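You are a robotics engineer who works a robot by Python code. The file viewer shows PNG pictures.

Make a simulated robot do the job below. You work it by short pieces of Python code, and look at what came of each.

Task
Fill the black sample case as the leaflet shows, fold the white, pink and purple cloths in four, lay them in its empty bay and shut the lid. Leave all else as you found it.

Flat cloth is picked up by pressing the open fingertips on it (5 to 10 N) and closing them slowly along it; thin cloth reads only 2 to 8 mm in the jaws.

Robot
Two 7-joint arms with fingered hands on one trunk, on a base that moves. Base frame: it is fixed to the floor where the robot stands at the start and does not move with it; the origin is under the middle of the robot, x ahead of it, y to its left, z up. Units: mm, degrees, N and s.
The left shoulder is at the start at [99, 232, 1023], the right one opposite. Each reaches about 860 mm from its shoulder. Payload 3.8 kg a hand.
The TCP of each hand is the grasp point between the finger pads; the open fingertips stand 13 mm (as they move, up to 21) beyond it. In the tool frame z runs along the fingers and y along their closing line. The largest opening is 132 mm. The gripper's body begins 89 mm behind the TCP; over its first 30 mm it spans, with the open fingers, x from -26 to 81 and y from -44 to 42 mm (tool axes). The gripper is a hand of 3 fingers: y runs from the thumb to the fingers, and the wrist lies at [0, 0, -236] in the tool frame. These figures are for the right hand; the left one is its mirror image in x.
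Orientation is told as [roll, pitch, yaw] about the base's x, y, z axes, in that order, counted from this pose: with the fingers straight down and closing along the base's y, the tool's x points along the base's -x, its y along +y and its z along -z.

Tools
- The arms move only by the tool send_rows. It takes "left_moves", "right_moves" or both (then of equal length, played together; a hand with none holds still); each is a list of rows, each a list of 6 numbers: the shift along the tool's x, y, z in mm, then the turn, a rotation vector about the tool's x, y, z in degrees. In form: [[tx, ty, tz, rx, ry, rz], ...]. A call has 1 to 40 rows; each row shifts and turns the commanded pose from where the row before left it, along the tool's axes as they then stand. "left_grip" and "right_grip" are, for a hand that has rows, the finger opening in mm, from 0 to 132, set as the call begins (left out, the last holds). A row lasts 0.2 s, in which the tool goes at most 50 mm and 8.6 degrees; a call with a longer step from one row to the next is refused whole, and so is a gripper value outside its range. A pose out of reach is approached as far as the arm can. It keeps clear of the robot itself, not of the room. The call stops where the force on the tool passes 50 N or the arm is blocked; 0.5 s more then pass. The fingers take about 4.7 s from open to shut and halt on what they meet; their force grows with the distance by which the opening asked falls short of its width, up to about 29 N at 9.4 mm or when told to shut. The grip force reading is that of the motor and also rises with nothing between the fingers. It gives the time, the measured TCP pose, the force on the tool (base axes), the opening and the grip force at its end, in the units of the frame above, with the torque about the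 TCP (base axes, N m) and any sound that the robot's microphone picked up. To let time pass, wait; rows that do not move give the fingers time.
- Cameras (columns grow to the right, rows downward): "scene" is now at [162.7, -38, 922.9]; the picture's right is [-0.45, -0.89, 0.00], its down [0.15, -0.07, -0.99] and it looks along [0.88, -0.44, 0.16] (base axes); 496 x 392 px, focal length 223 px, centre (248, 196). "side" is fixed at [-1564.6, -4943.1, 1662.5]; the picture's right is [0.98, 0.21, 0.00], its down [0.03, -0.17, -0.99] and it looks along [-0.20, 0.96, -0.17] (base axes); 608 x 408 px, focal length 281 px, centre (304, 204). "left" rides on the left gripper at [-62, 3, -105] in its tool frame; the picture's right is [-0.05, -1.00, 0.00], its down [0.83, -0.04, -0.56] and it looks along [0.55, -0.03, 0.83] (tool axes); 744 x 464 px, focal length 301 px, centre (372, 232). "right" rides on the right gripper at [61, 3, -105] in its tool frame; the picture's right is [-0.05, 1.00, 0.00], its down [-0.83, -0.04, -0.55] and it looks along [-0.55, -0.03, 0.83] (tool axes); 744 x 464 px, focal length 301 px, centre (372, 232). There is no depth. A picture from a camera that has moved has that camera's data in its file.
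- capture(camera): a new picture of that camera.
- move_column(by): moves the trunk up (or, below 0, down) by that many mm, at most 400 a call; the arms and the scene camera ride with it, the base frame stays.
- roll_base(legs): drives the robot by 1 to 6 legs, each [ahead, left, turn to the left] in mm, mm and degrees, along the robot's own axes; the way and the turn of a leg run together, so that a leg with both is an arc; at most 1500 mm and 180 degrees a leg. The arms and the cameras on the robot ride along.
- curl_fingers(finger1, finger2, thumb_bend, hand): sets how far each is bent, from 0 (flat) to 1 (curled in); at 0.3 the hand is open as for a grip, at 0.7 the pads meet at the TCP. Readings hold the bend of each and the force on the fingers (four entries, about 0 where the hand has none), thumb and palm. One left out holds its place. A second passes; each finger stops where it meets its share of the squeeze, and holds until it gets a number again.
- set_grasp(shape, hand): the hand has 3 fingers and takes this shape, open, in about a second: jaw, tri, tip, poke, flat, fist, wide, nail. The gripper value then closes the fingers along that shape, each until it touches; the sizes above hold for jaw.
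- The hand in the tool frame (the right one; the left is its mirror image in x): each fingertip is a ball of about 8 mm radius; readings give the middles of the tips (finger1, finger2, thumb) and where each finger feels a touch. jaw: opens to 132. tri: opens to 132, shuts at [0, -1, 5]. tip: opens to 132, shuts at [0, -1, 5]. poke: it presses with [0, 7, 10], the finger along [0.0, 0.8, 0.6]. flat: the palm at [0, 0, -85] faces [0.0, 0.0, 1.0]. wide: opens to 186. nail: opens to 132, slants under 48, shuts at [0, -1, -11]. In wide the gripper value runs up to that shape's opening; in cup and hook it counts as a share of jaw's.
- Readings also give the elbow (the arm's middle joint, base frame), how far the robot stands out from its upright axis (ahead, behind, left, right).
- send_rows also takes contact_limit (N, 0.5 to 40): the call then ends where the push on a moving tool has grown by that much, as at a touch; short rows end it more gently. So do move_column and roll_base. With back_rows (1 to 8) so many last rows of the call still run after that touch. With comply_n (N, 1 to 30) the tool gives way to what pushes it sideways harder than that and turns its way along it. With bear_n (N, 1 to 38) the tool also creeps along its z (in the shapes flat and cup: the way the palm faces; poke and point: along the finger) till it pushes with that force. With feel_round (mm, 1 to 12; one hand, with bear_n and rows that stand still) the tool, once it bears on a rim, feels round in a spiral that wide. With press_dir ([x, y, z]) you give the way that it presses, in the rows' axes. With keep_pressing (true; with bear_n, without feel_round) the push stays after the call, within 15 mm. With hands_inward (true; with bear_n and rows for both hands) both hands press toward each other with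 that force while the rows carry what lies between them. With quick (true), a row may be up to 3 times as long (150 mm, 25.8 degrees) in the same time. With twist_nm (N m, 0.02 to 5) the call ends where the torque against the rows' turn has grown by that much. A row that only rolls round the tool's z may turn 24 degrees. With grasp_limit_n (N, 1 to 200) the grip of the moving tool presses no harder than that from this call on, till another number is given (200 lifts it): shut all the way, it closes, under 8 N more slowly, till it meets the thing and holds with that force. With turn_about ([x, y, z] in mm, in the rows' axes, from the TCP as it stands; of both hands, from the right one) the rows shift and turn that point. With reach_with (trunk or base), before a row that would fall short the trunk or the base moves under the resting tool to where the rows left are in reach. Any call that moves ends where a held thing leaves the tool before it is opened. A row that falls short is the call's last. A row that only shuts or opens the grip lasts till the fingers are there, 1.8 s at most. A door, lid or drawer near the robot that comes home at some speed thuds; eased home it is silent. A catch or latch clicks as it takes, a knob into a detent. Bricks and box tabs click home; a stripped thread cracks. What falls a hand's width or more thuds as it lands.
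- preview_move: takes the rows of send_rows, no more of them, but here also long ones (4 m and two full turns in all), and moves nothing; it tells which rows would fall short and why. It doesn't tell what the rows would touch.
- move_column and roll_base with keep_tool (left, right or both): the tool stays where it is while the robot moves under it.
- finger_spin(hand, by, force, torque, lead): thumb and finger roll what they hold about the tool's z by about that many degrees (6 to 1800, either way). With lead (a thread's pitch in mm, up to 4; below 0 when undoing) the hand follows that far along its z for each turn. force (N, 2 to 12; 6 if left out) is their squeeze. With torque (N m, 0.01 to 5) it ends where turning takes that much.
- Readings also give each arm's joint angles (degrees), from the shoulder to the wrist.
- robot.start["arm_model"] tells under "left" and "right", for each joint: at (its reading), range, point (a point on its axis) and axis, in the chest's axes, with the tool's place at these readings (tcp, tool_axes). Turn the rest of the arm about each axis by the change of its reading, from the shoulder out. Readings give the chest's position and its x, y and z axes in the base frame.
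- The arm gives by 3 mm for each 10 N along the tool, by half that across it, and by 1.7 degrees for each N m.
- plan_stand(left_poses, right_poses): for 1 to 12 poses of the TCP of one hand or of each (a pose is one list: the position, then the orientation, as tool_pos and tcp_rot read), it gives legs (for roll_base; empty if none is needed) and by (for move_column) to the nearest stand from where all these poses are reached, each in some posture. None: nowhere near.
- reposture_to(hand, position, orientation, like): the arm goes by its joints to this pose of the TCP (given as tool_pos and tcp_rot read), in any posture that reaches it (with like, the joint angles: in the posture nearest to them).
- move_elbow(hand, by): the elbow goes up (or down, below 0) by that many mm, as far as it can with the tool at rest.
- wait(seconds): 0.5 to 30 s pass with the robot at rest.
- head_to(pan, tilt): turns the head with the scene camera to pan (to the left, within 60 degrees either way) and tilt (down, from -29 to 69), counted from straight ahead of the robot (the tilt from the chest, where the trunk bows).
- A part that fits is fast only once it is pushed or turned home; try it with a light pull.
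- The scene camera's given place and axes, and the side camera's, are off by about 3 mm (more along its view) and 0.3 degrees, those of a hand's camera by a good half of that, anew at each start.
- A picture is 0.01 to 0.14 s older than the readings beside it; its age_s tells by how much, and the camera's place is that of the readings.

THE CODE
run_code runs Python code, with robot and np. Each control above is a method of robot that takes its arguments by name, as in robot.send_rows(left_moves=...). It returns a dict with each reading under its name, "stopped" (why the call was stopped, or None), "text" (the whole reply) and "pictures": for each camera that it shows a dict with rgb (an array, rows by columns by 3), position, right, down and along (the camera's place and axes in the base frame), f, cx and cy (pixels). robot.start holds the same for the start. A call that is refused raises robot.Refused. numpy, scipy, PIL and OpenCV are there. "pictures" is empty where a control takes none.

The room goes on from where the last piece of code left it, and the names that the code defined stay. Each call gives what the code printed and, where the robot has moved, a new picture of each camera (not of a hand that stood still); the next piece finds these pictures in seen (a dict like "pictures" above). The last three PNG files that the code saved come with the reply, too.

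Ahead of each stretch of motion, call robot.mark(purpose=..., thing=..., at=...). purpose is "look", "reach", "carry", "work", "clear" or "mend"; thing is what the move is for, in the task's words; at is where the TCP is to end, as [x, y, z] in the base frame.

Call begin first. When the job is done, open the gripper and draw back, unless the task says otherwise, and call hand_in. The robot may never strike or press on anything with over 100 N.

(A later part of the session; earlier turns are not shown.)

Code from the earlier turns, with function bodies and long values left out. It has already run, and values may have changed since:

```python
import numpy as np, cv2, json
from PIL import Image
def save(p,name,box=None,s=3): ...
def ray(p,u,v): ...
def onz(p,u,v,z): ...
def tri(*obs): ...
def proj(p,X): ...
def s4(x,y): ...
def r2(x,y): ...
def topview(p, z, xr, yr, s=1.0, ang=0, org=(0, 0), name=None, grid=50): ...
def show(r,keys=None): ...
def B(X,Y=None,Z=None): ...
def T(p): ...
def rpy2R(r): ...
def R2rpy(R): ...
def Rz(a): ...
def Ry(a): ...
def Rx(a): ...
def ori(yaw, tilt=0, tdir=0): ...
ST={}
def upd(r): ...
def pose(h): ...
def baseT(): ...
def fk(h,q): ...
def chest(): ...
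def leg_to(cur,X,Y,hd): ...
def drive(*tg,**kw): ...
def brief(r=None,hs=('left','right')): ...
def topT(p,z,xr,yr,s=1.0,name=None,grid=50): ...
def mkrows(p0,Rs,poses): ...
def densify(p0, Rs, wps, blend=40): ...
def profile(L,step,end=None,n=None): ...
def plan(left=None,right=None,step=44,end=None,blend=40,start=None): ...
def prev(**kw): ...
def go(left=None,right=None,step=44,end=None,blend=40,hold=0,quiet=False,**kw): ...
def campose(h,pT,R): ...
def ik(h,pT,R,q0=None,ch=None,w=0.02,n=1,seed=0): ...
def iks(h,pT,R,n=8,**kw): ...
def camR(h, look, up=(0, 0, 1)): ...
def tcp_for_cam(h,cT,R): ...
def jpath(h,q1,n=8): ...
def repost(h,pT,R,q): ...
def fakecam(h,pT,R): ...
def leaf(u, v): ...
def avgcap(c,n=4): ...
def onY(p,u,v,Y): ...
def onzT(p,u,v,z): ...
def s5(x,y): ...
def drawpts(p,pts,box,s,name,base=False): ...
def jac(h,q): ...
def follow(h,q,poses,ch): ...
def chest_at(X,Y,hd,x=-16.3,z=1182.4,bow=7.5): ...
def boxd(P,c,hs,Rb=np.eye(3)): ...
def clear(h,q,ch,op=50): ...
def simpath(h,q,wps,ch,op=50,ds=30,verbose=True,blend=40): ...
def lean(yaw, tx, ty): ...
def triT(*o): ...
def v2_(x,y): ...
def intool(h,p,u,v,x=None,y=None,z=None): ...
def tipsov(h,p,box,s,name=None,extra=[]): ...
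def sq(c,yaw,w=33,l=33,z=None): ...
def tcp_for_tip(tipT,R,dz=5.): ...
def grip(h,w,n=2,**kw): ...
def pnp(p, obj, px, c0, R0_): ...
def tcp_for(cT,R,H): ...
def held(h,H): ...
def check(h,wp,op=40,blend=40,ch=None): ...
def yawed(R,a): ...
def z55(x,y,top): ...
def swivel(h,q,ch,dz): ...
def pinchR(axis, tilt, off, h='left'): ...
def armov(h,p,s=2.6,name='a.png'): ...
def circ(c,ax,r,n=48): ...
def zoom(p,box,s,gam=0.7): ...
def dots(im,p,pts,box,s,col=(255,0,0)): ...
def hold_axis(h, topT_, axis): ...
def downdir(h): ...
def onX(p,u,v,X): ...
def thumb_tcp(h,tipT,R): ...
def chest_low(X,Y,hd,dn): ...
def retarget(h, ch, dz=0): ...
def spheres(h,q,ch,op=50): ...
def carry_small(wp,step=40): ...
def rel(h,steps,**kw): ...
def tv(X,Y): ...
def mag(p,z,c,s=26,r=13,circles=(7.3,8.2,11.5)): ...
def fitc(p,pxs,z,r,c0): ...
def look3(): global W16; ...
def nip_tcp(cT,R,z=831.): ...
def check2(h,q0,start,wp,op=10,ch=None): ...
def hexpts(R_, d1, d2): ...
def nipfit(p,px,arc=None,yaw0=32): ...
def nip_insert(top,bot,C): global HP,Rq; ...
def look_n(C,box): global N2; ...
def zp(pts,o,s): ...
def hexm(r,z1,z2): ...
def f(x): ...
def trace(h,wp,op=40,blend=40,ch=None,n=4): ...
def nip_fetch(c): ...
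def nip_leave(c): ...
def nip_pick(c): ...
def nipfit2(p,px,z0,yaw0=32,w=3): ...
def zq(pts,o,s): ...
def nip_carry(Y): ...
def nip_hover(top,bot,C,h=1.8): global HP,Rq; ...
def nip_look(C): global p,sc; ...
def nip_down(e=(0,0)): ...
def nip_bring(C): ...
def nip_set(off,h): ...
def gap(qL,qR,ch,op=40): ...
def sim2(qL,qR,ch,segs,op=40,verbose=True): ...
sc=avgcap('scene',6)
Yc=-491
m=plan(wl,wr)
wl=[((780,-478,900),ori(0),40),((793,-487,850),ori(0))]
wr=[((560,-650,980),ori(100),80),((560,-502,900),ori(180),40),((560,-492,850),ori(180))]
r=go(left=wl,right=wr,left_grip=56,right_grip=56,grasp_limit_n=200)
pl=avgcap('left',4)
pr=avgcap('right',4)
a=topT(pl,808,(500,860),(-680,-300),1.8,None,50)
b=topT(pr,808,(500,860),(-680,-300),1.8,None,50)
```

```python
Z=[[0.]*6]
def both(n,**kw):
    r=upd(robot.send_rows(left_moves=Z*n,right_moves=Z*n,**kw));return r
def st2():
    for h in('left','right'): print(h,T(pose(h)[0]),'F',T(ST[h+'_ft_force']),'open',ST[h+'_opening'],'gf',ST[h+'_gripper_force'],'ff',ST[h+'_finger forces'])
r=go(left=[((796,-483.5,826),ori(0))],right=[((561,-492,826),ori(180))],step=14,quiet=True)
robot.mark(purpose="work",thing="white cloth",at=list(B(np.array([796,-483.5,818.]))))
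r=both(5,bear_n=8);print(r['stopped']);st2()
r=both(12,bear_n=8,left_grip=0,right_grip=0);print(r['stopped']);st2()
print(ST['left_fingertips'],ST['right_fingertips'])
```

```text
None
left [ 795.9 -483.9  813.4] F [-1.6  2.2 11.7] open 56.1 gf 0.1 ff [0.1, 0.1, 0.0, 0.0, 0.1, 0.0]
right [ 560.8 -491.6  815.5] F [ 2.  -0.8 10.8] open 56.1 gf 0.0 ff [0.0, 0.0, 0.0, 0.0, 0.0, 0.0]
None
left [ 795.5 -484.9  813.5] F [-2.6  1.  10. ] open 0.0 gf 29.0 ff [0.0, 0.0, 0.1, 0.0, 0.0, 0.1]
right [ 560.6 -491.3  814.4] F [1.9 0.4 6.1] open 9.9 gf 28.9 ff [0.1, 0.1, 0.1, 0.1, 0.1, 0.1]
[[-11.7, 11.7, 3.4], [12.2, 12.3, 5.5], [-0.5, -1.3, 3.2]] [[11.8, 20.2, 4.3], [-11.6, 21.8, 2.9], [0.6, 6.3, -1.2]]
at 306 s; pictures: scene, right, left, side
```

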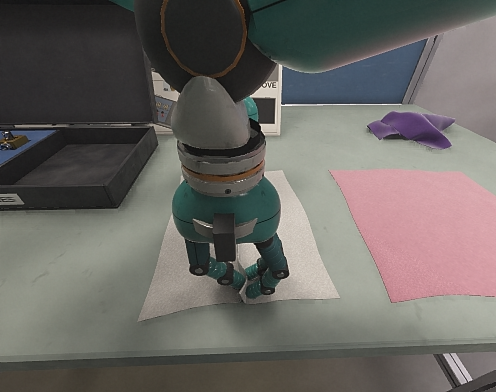

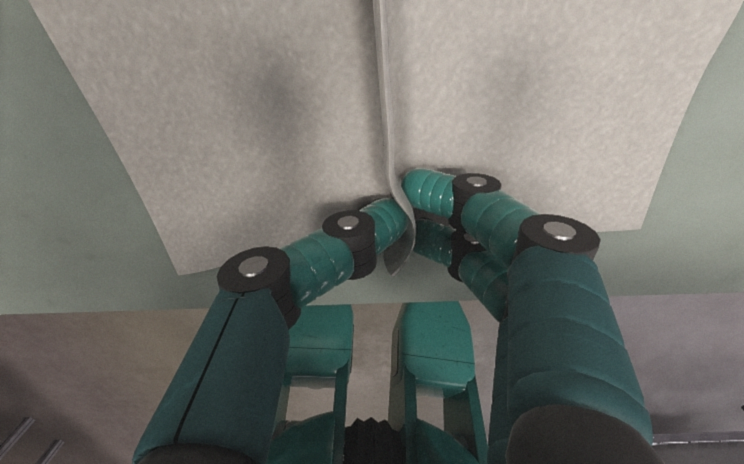

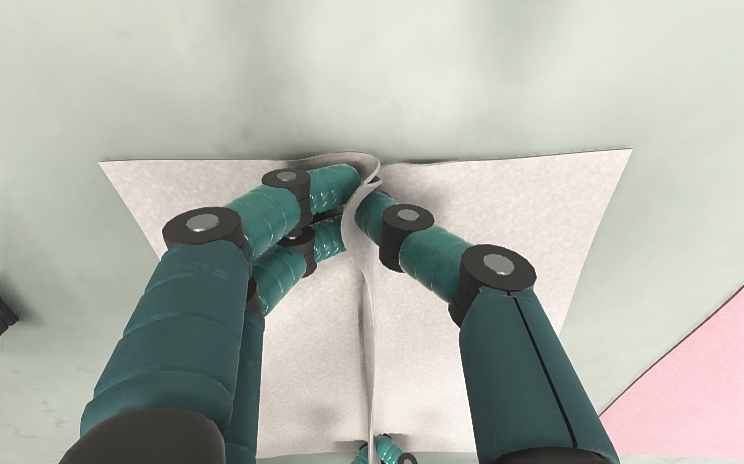

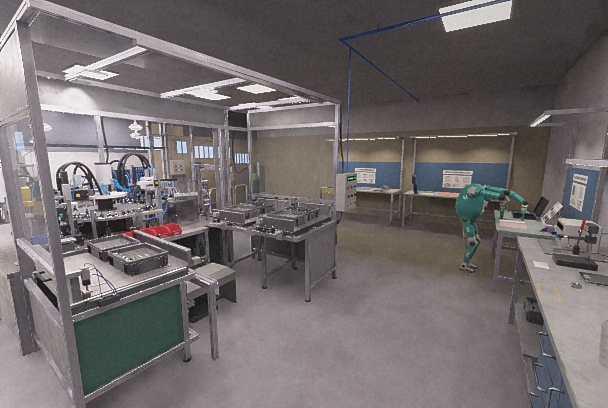

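```python
robot.mark(purpose="work",thing="white cloth",at=list(B(np.array([796,-560,975.]))))
r=go(left=[((796,-492,850),ori(0),20),((797,-565,975),ori(0))],right=[((560,-497,850),ori(180),20),((559,-560,975),ori(180))],step=22,quiet=True);print(r['stopped']);st2()
print(ST['left_fingertips'],ST['right_fingertips'])
```

```text
None
left [ 797.  -564.1  970. ] F [-3.3  1.3 -0.7] open 0.0 gf 29.2 ff [0.1, 0.1, 0.0, 0.0, 0.0, 0.0]
right [ 560.2 -561.7  971.5] F [ 3.5 -0.6 -0.8] open 8.1 gf 29.7 ff [0.0, 0.0, 0.0, 0.0, 0.0, 0.1]
[[-11.7, 11.7, 3.4], [12.2, 12.3, 5.5], [-0.1, -0.2, 2.8]] [[12.3, 21.8, 5.0], [-11.3, 21.1, 3.0], [-0.3, 5.1, -0.5]]
at 308 s; pictures: scene, right, left, side
```

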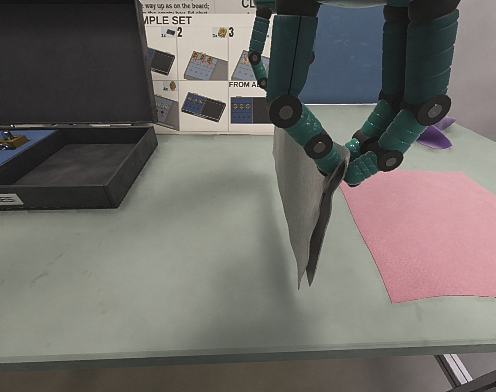

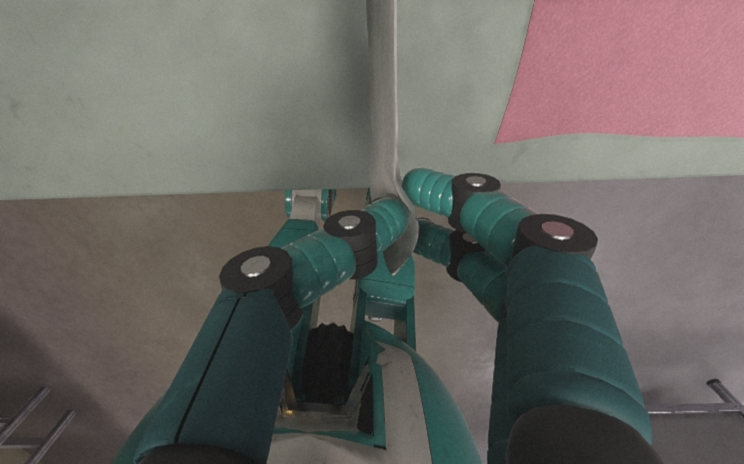

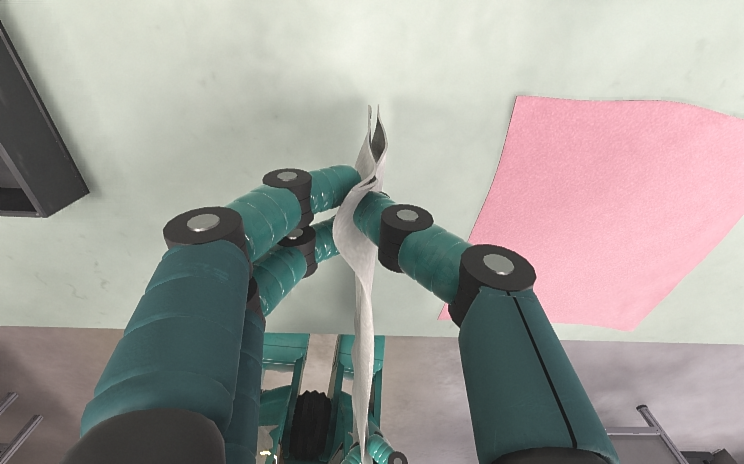

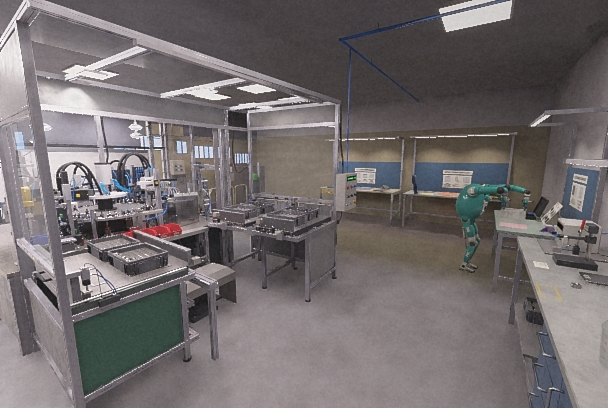

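```python
def laywp(X,Y0,yaw,s=1,D=170,zend=826):
    return [((X,Y0+s*22,922),lean(yaw,0,s*6),25),((X,Y0+s*(D-75),858),lean(yaw,0,s*16),40),((X,Y0+s*D,zend),lean(yaw,0,s*20))]
wl=laywp(795,-564,0);wr=laywp(561,-553,180)
sim2(ST['left_joint angles'],ST['right_joint angles'],chest(),[(wl,wr)],op=5)
robot.mark(purpose="work",thing="white cloth",at=list(B(np.array(wl[-1][0]))))
r=go(left=wl,right=wr,step=20,quiet=True);print(r['stopped']);st2()
sc=avgcap('scene',4);im=topT(sc,808,(480,900),(-700,-250),1.8,'a.png',50)
```

```text
gap (84, 'fore', 'fore')
   l err 0 mg 36 (10, 'table', 'fing') q [ 78  53 -85  75 -74  55 -49] elb [ 589 -125 1156]
   r err 0 mg 10 (10, 'table', 'fing') q [ 98 -13 -93  61 -91  90  -7] elb [ 496 -577 1147]
None
left [ 794.4 -393.9  826. ] F [-2.4  0.5 -1. ] open 0.0 gf 28.9 ff [0.0, 0.1, 0.1, 0.0, 0.0, 0.0]
right [ 561.7 -383.2  826.4] F [ 3.2 -0.7 -0.5] open 7.8 gf 29.1 ff [0.1, 0.1, 0.0, 0.0, 0.0, 0.0]
at 312 s; pictures: scene, right, left, side, a.png
```

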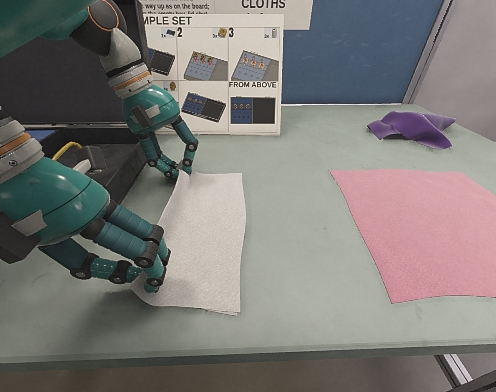

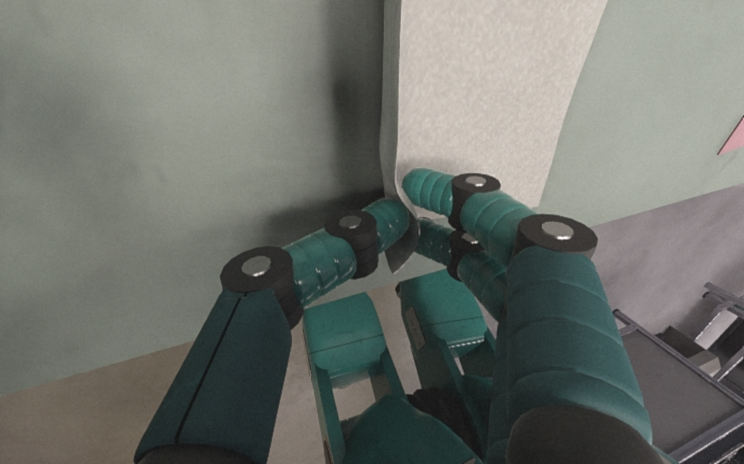

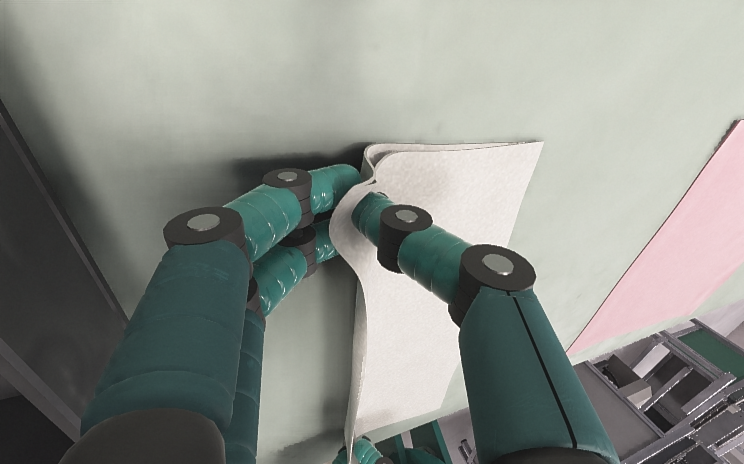

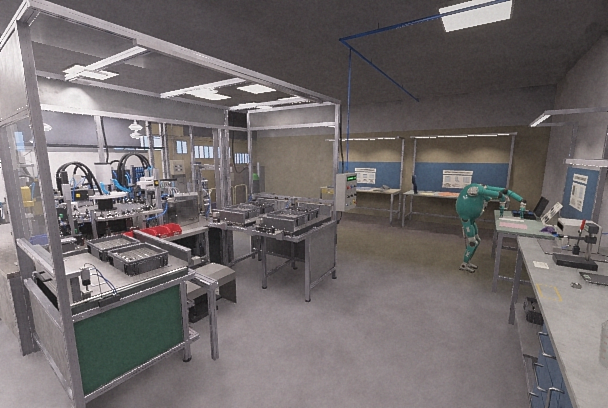

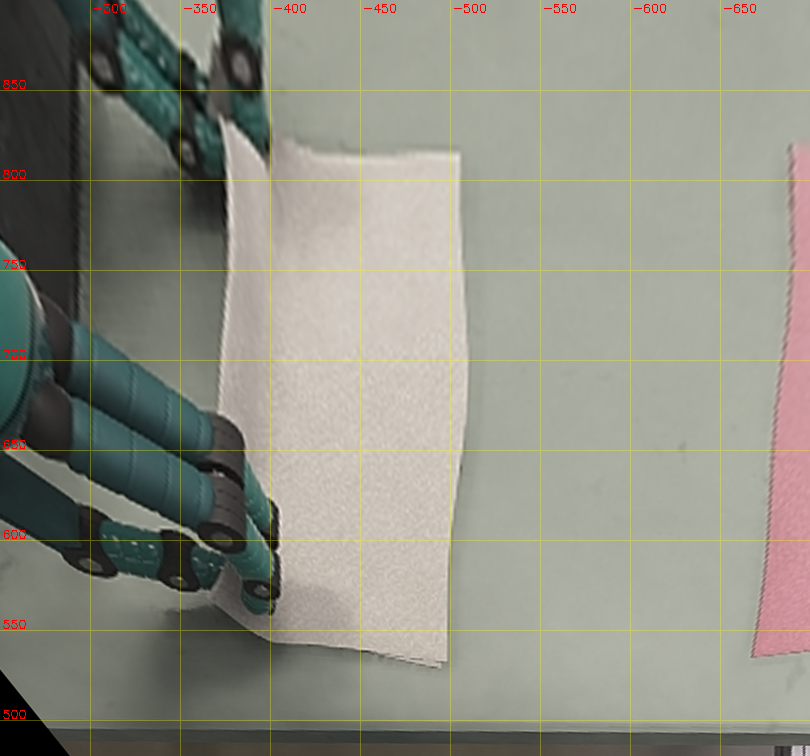

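```python
def letgo(d,op=56):
    d=np.array(d,float);m={}
    for h in('left','right'):
        R=pose(h)[1];steps=[d*2+(0,0,0.5),d*3+(0,0,1.5),d*4+(0,0,2),d*4+(0,0,3),d*4+(0,0,4),d*5+(0,0,7),d*5+(0,0,12)]
        m[h+'_moves']=[[float(x) for x in R.T@B(s_)]+[0.,0.,0.] for s_ in steps]
    return upd(robot.send_rows(left_grip=op,right_grip=op,**m))
robot.mark(purpose="clear",thing="white cloth",at=list(B(np.array([795,-367,856.]))))
r=letgo((0,1,0));print(r['stopped']);st2()
wl=[((775,-360,905),lean(20,0,14),30),((674,-378,880),lean(90,0,3))]
wr=[((570,-385,900),lean(170,0,12),30),((610,-490,900),lean(120,0,0),40),((674,-490,880),lean(90,0,-3))]
sim2(ST['left_joint angles'],ST['right_joint angles'],chest(),[(wl,wr)],op=56)
m=plan(wl,wr);print(len(m['left_moves']));print(robot.preview_move(**m)['text'][:300])
sc=avgcap('scene',4);im=topT(sc,806,(480,900),(-700,-250),1.8,'a.png',50)
```

```text
None
left [ 793.8 -366.6  855.5] F [-0.4  0.8 -0.7] open 56.7 gf 0.1 ff [0.0, 0.0, 0.1, 0.1, 0.0, 0.0]
right [ 561.1 -355.9  856.4] F [ 0.8 -0.7 -0.4] open 55.8 gf 0.1 ff [0.1, 0.0, 0.0, 0.0, 0.0, 0.1]
gap (58, 'palm', 'palm')
   l err 0 mg 34 (41, 'table', 'fing') q [ 94  61 -99 110 -88  62  76] elb [ 582 -110 1242]
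   r err 0 mg 12 (48, 'table', 'fing') q [ 92  20 -82  78 -91  77  66] elb [ 528 -758 1169]
14
every row is in reach
left fingertips at the last pose, as now bent (base frame): [[463.0, -573.0, 874.0], [455.0, -595.0, 876.0], [527.0, -610.0, 876.0]]
right fingertips at the last pose, as now bent (base frame): [[413.0, -699.0, 874.0], [422.0, -676.0, 875.0], [486.0, -714.0, 876.0]]
at 314 s; pictures: scene, right, left, side, a.png
```

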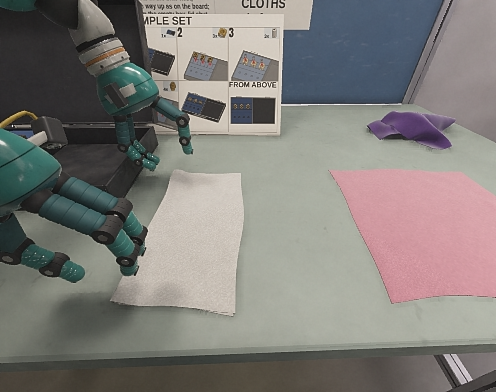

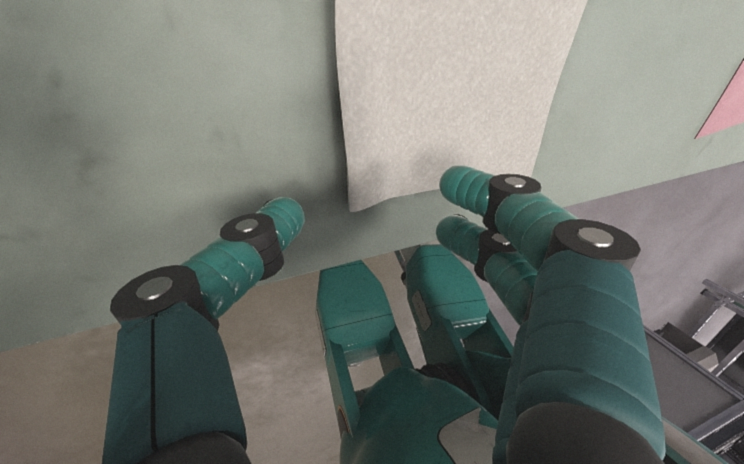

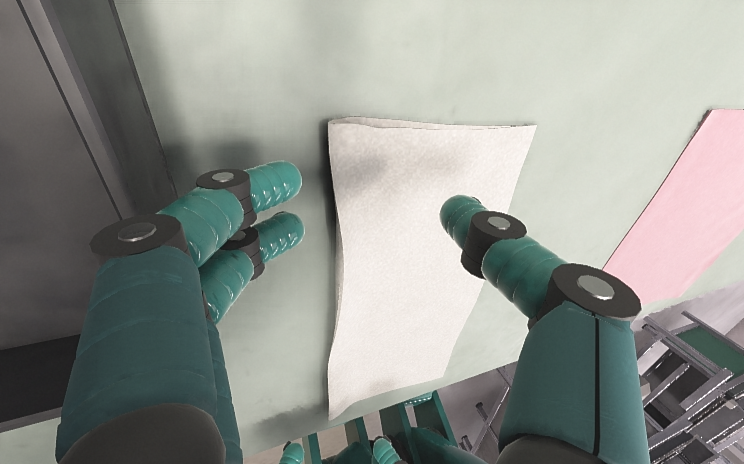

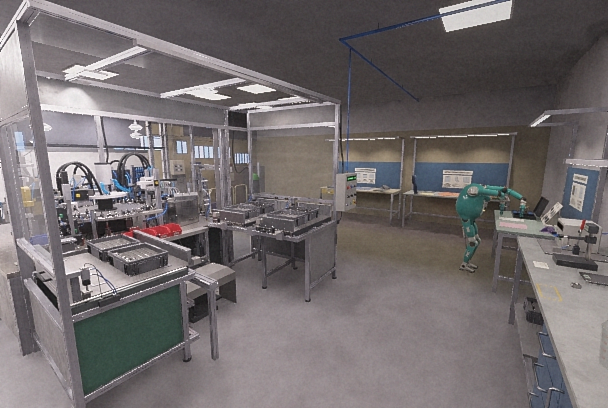

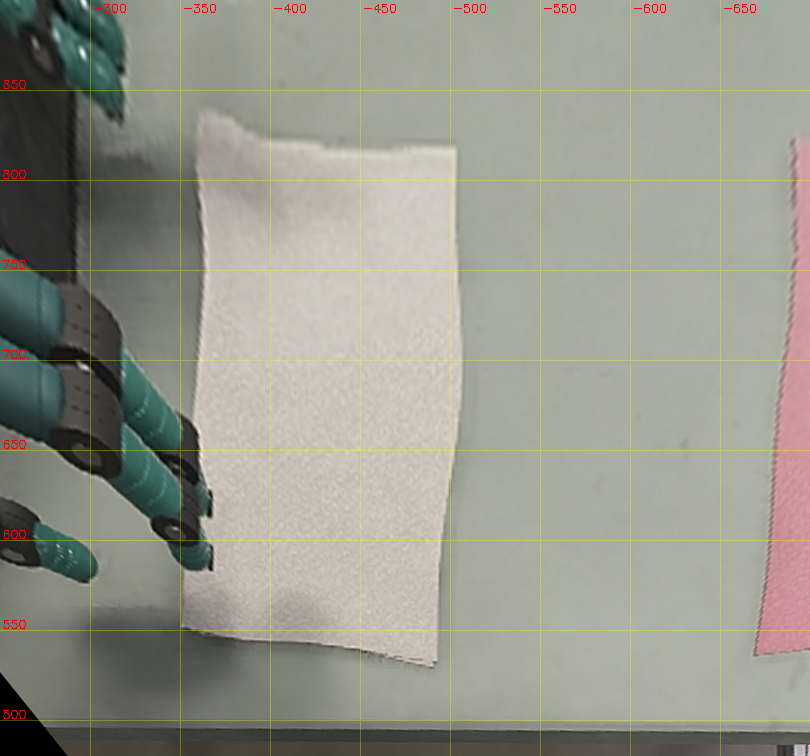

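```python
wl=[((770,-362,895),lean(20,0,14),30),((690,-376,880),lean(80,0,4),25),((680,-379,848),lean(90,0,3))]
wr=[((570,-395,890),lean(170,0,12),30),((620,-485,890),lean(120,0,0),40),((668,-484,878),lean(95,0,-3),20),((676,-483,848),lean(90,0,-3))]
sim2(ST['left_joint angles'],ST['right_joint angles'],chest(),[(wl,wr)],op=56)
robot.mark(purpose="reach",thing="white cloth",at=list(B(np.array([680,-379,818.]))))
r=go(left=wl,right=wr,quiet=True);print(r['stopped']);st2()
pl=avgcap('left',4);pr=avgcap('right',4)
a=topT(pl,804,(500,860),(-600,-280),1.9,None,50);b=topT(pr,805,(500,860),(-600,-280),1.9,None,50)
Image.fromarray(np.hstack([a,b])).save('a.png')
```

```text
gap (50, 'palm', 'palm')
   l err 0 mg 38 (34, 'table', 'fing') q [  91   59 -100  106  -90   59   76] elb [ 587 -118 1223]
   r err 0 mg 12 (34, 'table', 'fing') q [ 89  17 -84  74 -93  75  65] elb [ 527 -746 1150]
None
left [ 680.2 -379.7  848.3] F [ 0.1 -0.1 -0.2] open 56.7 gf 0.2 ff [0.1, 0.0, 0.0, 0.0, 0.1, 0.1]
right [ 675.8 -483.8  847.5] F [ 0.4 -0.5 -0.4] open 55.8 gf 0.1 ff [0.0, 0.0, 0.1, 0.0, 0.0, 0.0]
at 317 s; pictures: scene, right, left, side, a.png
```

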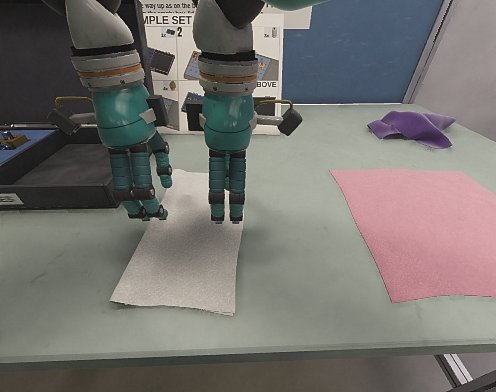

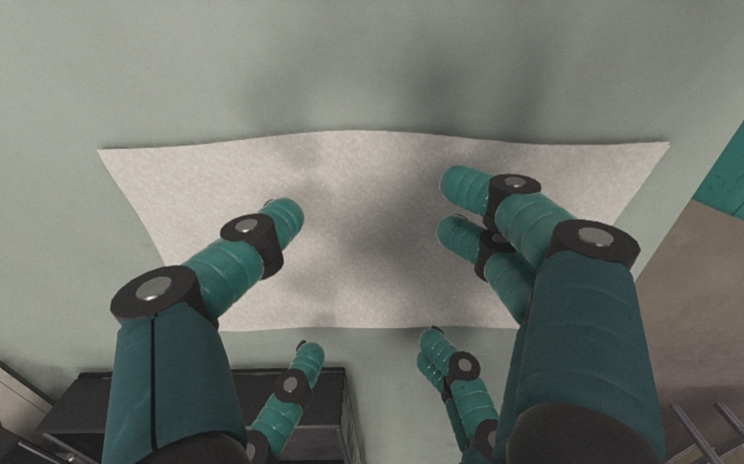

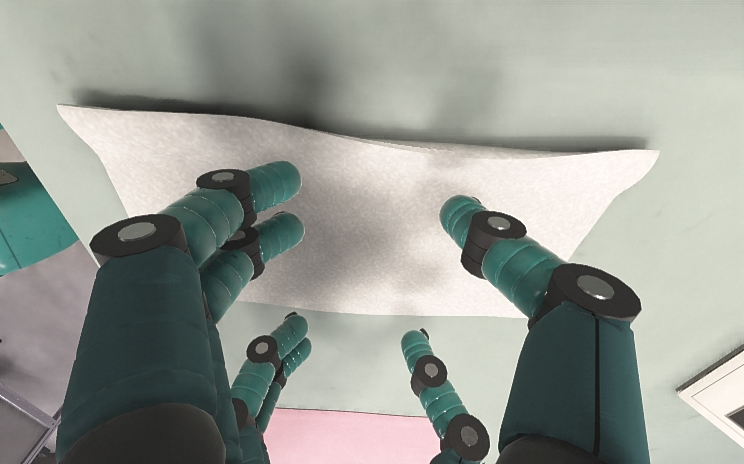

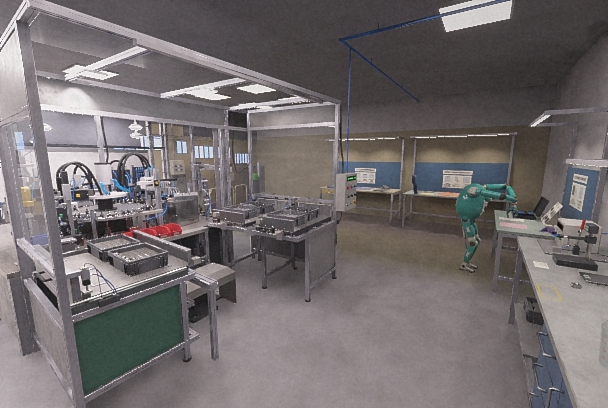

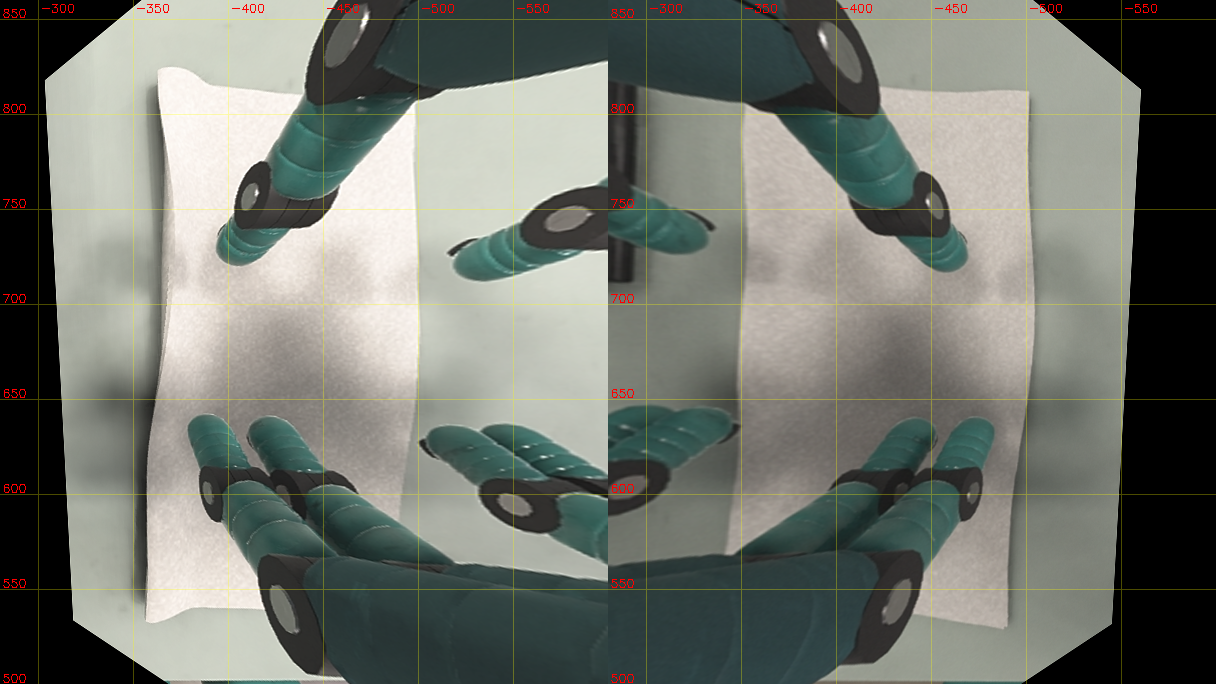

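```python
r=go(left=[((677,-380,822),lean(90,0,2.5))],right=[((671,-481.5,822),lean(90,0,-2.5))],step=14,quiet=True);print(r['stopped'])
robot.mark(purpose="work",thing="white cloth",at=list(B(np.array([677,-380,816.]))))
r=both(2,bear_n=8);print(r['stopped'],r['t']);st2()
r=both(3,bear_n=8,left_grip=0,right_grip=0);print(r['stopped'],r['t']);st2()
print(ST['left_fingertips'],ST['right_fingertips'])
```

```text
None
None 319.1
left [ 676.9 -380.5  815.4] F [-0.1  0.6  0.3] open 56.7 gf 0.1 ff [0.1, 0.1, 0.1, 0.0, 0.1, 0.0]
right [ 670.7 -481.   817.5] F [ 0.  -0.9  5.7] open 56.1 gf 0.1 ff [0.0, 0.1, 0.0, 0.1, 0.0, 0.0]
None 322.9
left [ 676.9 -382.   813.7] F [-1.5  0.3  8.8] open 7.8 gf 28.5 ff [0.0, 0.1, 0.0, 0.1, 0.1, 0.0]
right [ 670.1 -478.9  816.5] F [-0.8  0.   7.9] open 8.1 gf 28.7 ff [0.0, 0.0, 0.0, 0.1, 0.0, 0.0]
[[-11.6, 18.6, 2.2], [12.1, 13.2, 4.1], [-0.6, 0.5, 0.4]] [[12.0, 18.8, 2.1], [-11.8, 10.5, 5.4], [0.1, -2.6, 1.1]]
at 323 s; pictures: scene, right, left, side
```

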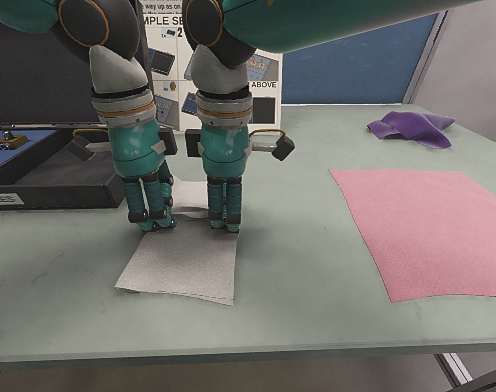

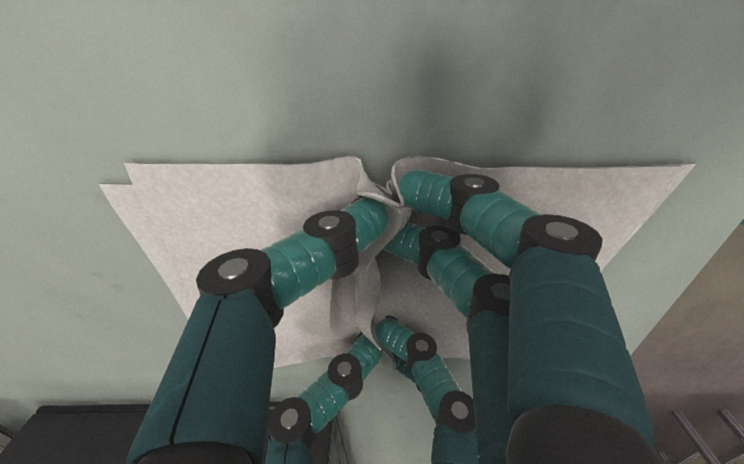

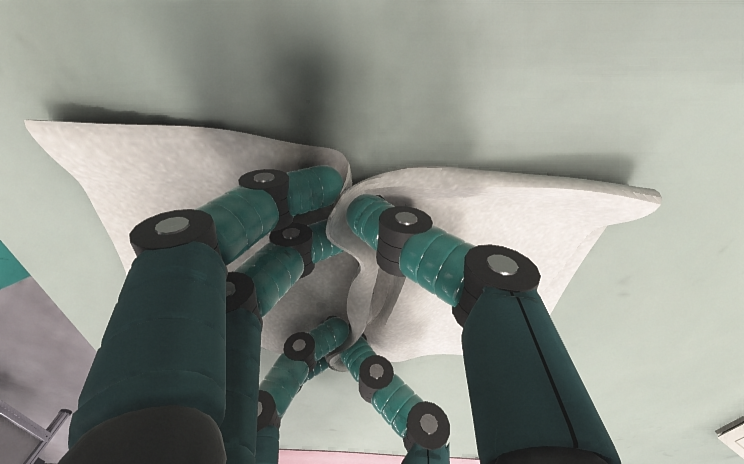

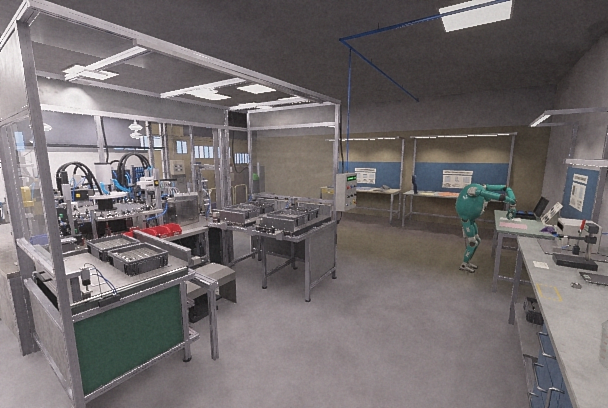

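```python
robot.mark(purpose="work",thing="white cloth",at=list(B(np.array([690,-382,1000.]))))
r=go(left=[((677,-382,850),lean(90,0,2.5),20),((686,-382,1000),lean(90,0,2.5))],right=[((672,-479,852),lean(90,0,-2.5),20),((684,-479,1002),lean(90,0,-2.5))],step=22,quiet=True);print(r['stopped']);st2()
sc=avgcap('scene',4);Image.fromarray(zoom(sc,(60,80,300,320),4,0.9)).save('a.png')
```

```text
None
left [ 686.2 -381.4  995.9] F [-0.3 -2.9 -0.3] open 3.1 gf 28.9 ff [0.1, 0.1, 0.0, 0.0, 0.0, 0.0]
right [ 684.8 -479.3  997.7] F [ 0.2  3.1 -0.7] open 4.0 gf 29.1 ff [0.1, 0.0, 0.0, 0.1, 0.0, 0.0]
at 326 s; pictures: scene, right, left, side, a.png
```

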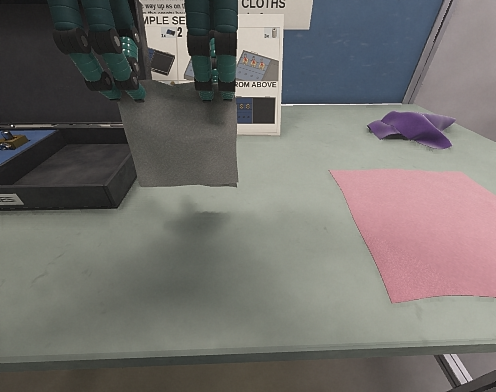

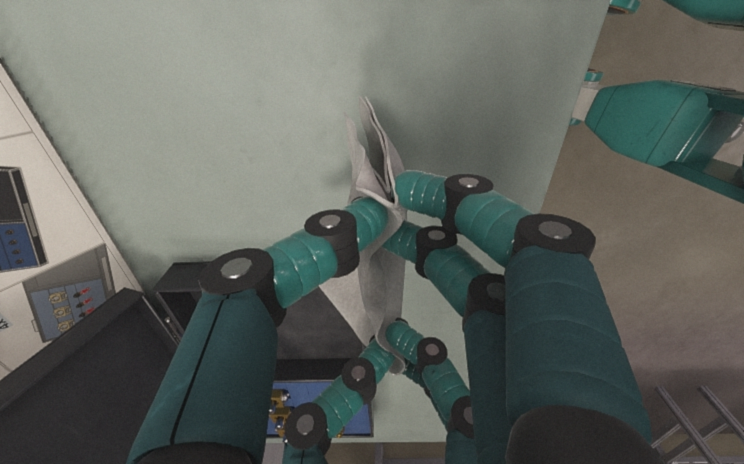

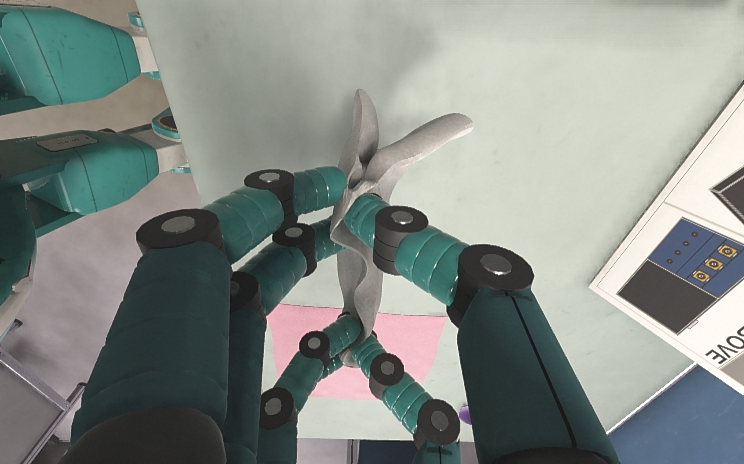

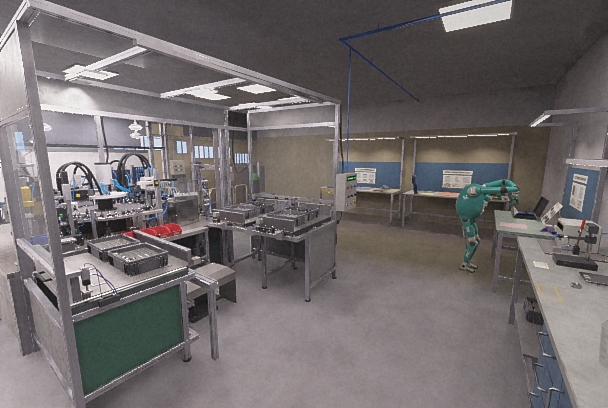

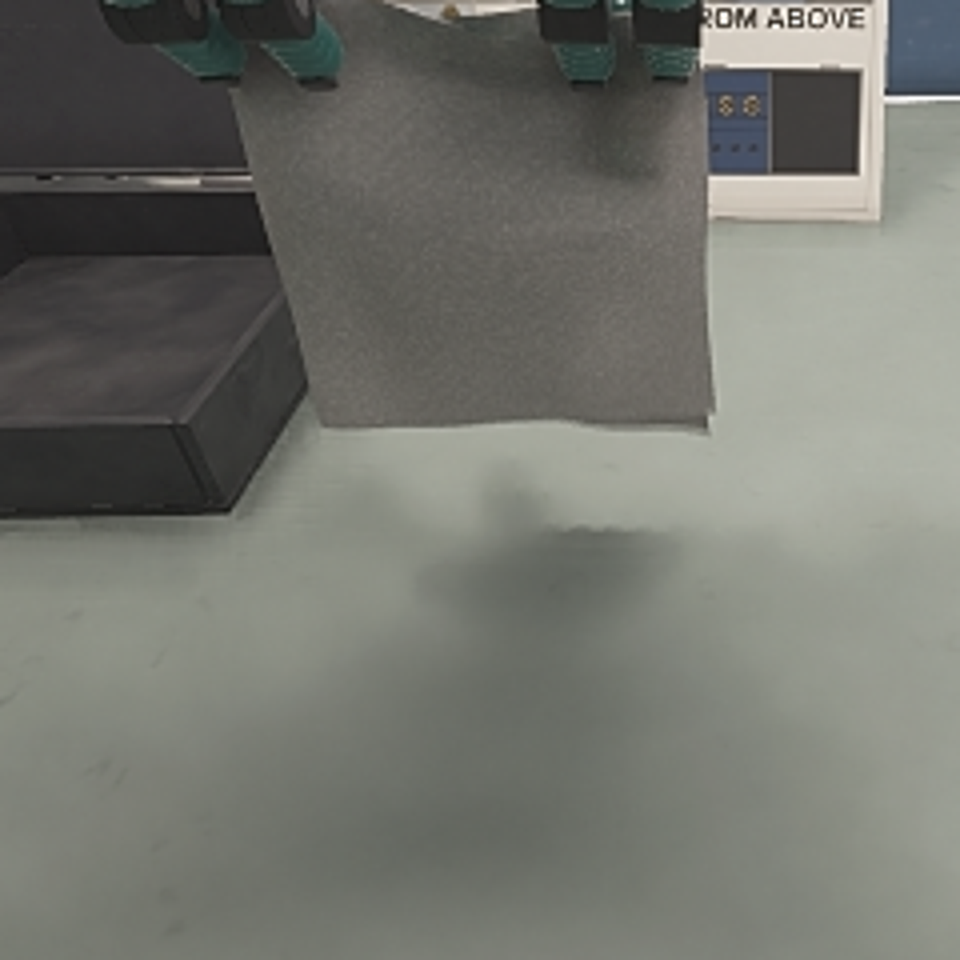

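```python
st2();print(baseT())
def bay_wp(Yc,Xe,zf=810,D=152,w=48.5,zh=1000):
    out=[]
    for s in(1,-1):
        Y=Yc+s*w;zt=zf+124
        out.append([((Xe+D-40,Y,zh),lean(90,-12,s*2.5),40),((Xe+D-8,Y,zt+22),lean(90,-16,s*2.5),14),((Xe+D-22,Y,zt-4),lean(90,-16,s*2.5),20),((Xe+62,Y,zf+58),lean(90,-16,s*2.5),35),((Xe,Y,zf+23),lean(90,-15,s*2.5))])
    return out
for stn in [(238,-195,0),(242,-195,0)]:
    ch=chest_at(*stn);wl,wr=bay_wp(-195,797)
    print(stn,[T(ch[0]+ch[1]@jac(h,ST[h+'_joint angles'])[0]).round() for h in('left','right')])
    sim2(ST['left_joint angles'],ST['right_joint angles'],ch,[(wl[:2],wr[:2]),(wl[2:],wr[2:])],op=5)
```

```text
left [ 686.2 -381.4  995.9] F [-0.3 -2.9 -0.3] open 3.1 gf 28.9 ff [0.1, 0.1, 0.0, 0.0, 0.0, 0.0]
right [ 684.8 -479.3  997.7] F [ 0.2  3.1 -0.7] open 4.0 gf 29.1 ff [0.1, 0.0, 0.0, 0.1, 0.0, 0.0]
[ 227.4 -481.5  -10.5]
(238, -195, 0) [array([672., -16., 991.]), array([ 689., -113.,  992.])]
gap (40, 'palm', 'palm')
   l err 14 mg 14 (48, 'lid', 'fing') q [100  11 -90  16 -78  70  26] elb [ 579  -35 1194]
   r err 12 mg 10 (45, 'lid', 'fing') q [ 99   9 -78  12 -89  71  24] elb [ 576 -344 1189]
gap (40, 'palm', 'palm')
   l err 0 mg 13 (17, 'table', 'fing') q [  96   32 -103   77  -95   53   70] elb [ 585   83 1197]
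   r err 0 mg 10 (17, 'table', 'fing') q [  88   32  -89   77 -105   63   68] elb [ 581 -490 1158]
(242, -195, 0) [array([676., -16., 991.]), array([ 693., -113.,  992.])]
gap (40, 'palm', 'palm')
   l err 10 mg 4 (44, 'lid', 'fing') q [100   6 -89   6 -77  71  20] elb [ 575  -61 1186]
   r err 10 mg 2 (44, 'lid', 'fing') q [100   5 -77   4 -89  72  19] elb [ 573 -321 1188]
gap (-35, 'fore', 'fore')
   l err 69 mg 0 (9, 'table', 'fing') q [ 90  -3 -91   2 -79  77  24] elb [ 552  -93 1119]
   r err 69 mg 0 (9, 'table', 'fing') q [ 90  -3 -77   2 -94  77  24] elb [ 554 -296 1125]
at 326 s; pictures: none, as the robot has not moved
```

```python
def bay_wp(Yc,Xe,zf=810,w=48.5,zh=1000,le=-15):
    out=[]
    for s in(1,-1):
        Y=Yc+s*w;zt=zf+122
        out.append([((Xe+60,Y,zh),lean(90,-18,s*2.5),40),((Xe+122,Y,zt+26),lean(90,-28,s*2.5),14),((Xe+114,Y,zt-6),lean(90,-28,s*2.5),20),((Xe+56,Y,zf+56),lean(90,-21,s*2.5),35),((Xe,Y,zf+23),lean(90,le,s*2.5))])
    return out
ch=chest_at(238,-195,0);wl,wr=bay_wp(-195,797)
sim2(ST['left_joint angles'],ST['right_joint angles'],ch,[(wl[:2],wr[:2]),(wl[2:],wr[2:])],op=5)
robot.mark(purpose="carry",thing="white cloth",at=list(B(np.array(wl[-1][0]))))
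r=drive((236,-195,0));st2()
sc=avgcap('scene',4);pl=avgcap('left',4);pr=avgcap('right',4)
a=topT(pl,855,(650,1000),(-340,20),1.7,None,50);b=topT(pr,855,(650,1000),(-340,20),1.7,None,50)
Image.fromarray(np.hstack([a,b])).save('a.png')
```

```text
gap (39, 'palm', 'palm')
   l err 0 mg 39 (59, 'lid', 'fing') q [102  28 -95  57 -95  57  56] elb [ 587   54 1228]
   r err 0 mg 28 (59, 'lid', 'fing') q [  95   28  -81   57 -106   64   55] elb [ 588 -452 1198]
gap (39, 'palm', 'palm')
   l err 0 mg 47 (17, 'table', 'fing') q [  94   32 -100   77  -97   56   70] elb [ 585   88 1189]
   r err 0 mg 50 (17, 'table', 'fing') q [  85   32  -86   77 -107   65   68] elb [ 579 -493 1148]
stopped None base [ 232.  -189.5    0.1] stands out [500.0, 280.0, 500.0, 300.0]
left [669.7 -14.4 996.3] F [ 0.7 -3.  -0.4] open 2.8 gf 29.1 ff [0.1, 0.1, 0.1, 0.0, 0.1, 0.0]
right [ 685.6 -111.3  997.9] F [-0.3  2.9 -0.6] open 3.7 gf 29.1 ff [0.1, 0.0, 0.0, 0.0, 0.0, 0.0]
at 330 s; pictures: scene, right, left, side, a.png
```

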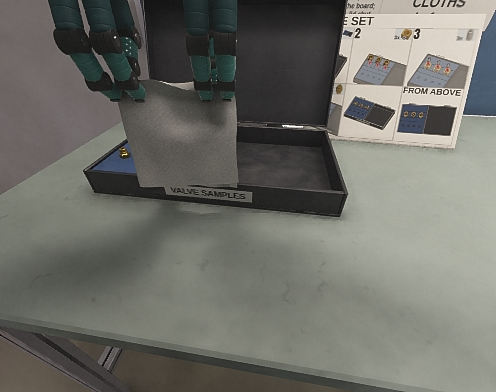

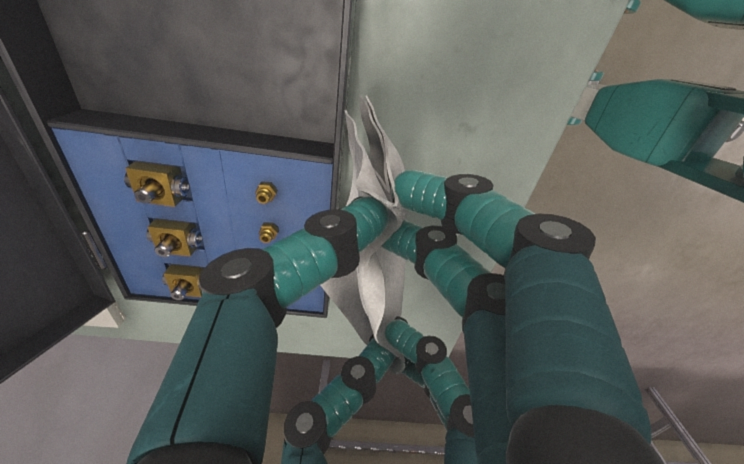

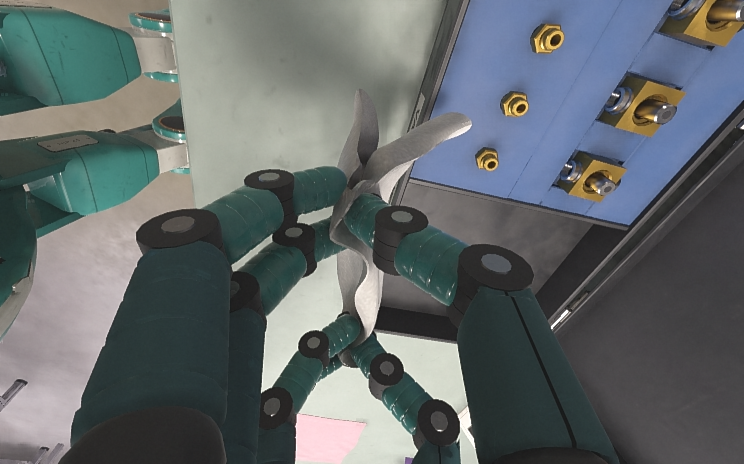

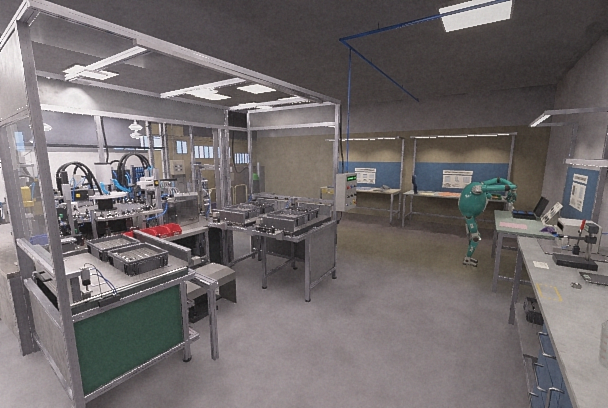

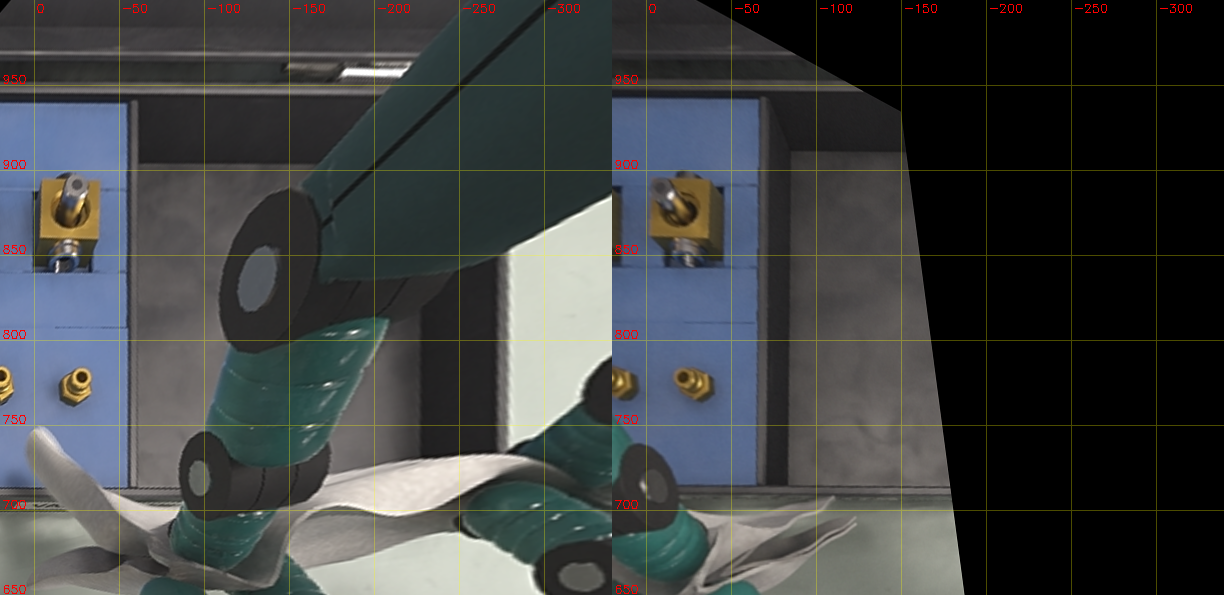

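```python
wl,wr=bay_wp(-190,795,zf=809,w=48)
wl=[((715,-70,1008),lean(95,-5,2.5),40)]+wl;wr=[((723,-165.7,1009),lean(95,-5,-2.5),40)]+wr
wr=[(np.array(w[0])+(0,0,1.5),)+tuple(w[1:]) for w in wr]
sim2(ST['left_joint angles'],ST['right_joint angles'],chest(),[(wl[:3],wr[:3]),(wl[3:],wr[3:])],op=5)
r=go(left=wl[:3],right=wr[:3],step=30,quiet=True);print(r['stopped']);st2()
```

```text
gap (38, 'palm', 'palm')
   l err 0 mg 39 (60, 'lid', 'fing') q [101  28 -95  56 -94  56  55] elb [ 582   55 1227]
   r err 0 mg 28 (61, 'lid', 'fing') q [  95   27  -81   55 -105   63   54] elb [ 584 -444 1199]
gap (38, 'palm', 'palm')
   l err 0 mg 47 (16, 'table', 'fing') q [  93   32 -100   76  -97   55   69] elb [ 580   89 1189]
   r err 0 mg 50 (17, 'table', 'fing') q [  85   31  -86   76 -107   65   67] elb [ 575 -486 1148]
None
left [ 917.1 -141.3  957.4] F [-0.2 -0.5  0.2] open 2.8 gf 29.2 ff [0.0, 0.0, 0.0, 0.1, 0.0, 0.0]
right [ 917.3 -236.4  959.4] F [-0.1 -0.  -1. ] open 3.7 gf 28.9 ff [0.0, 0.1, 0.1, 0.1, 0.1, 0.0]
at 334 s; pictures: scene, right, left, side
```

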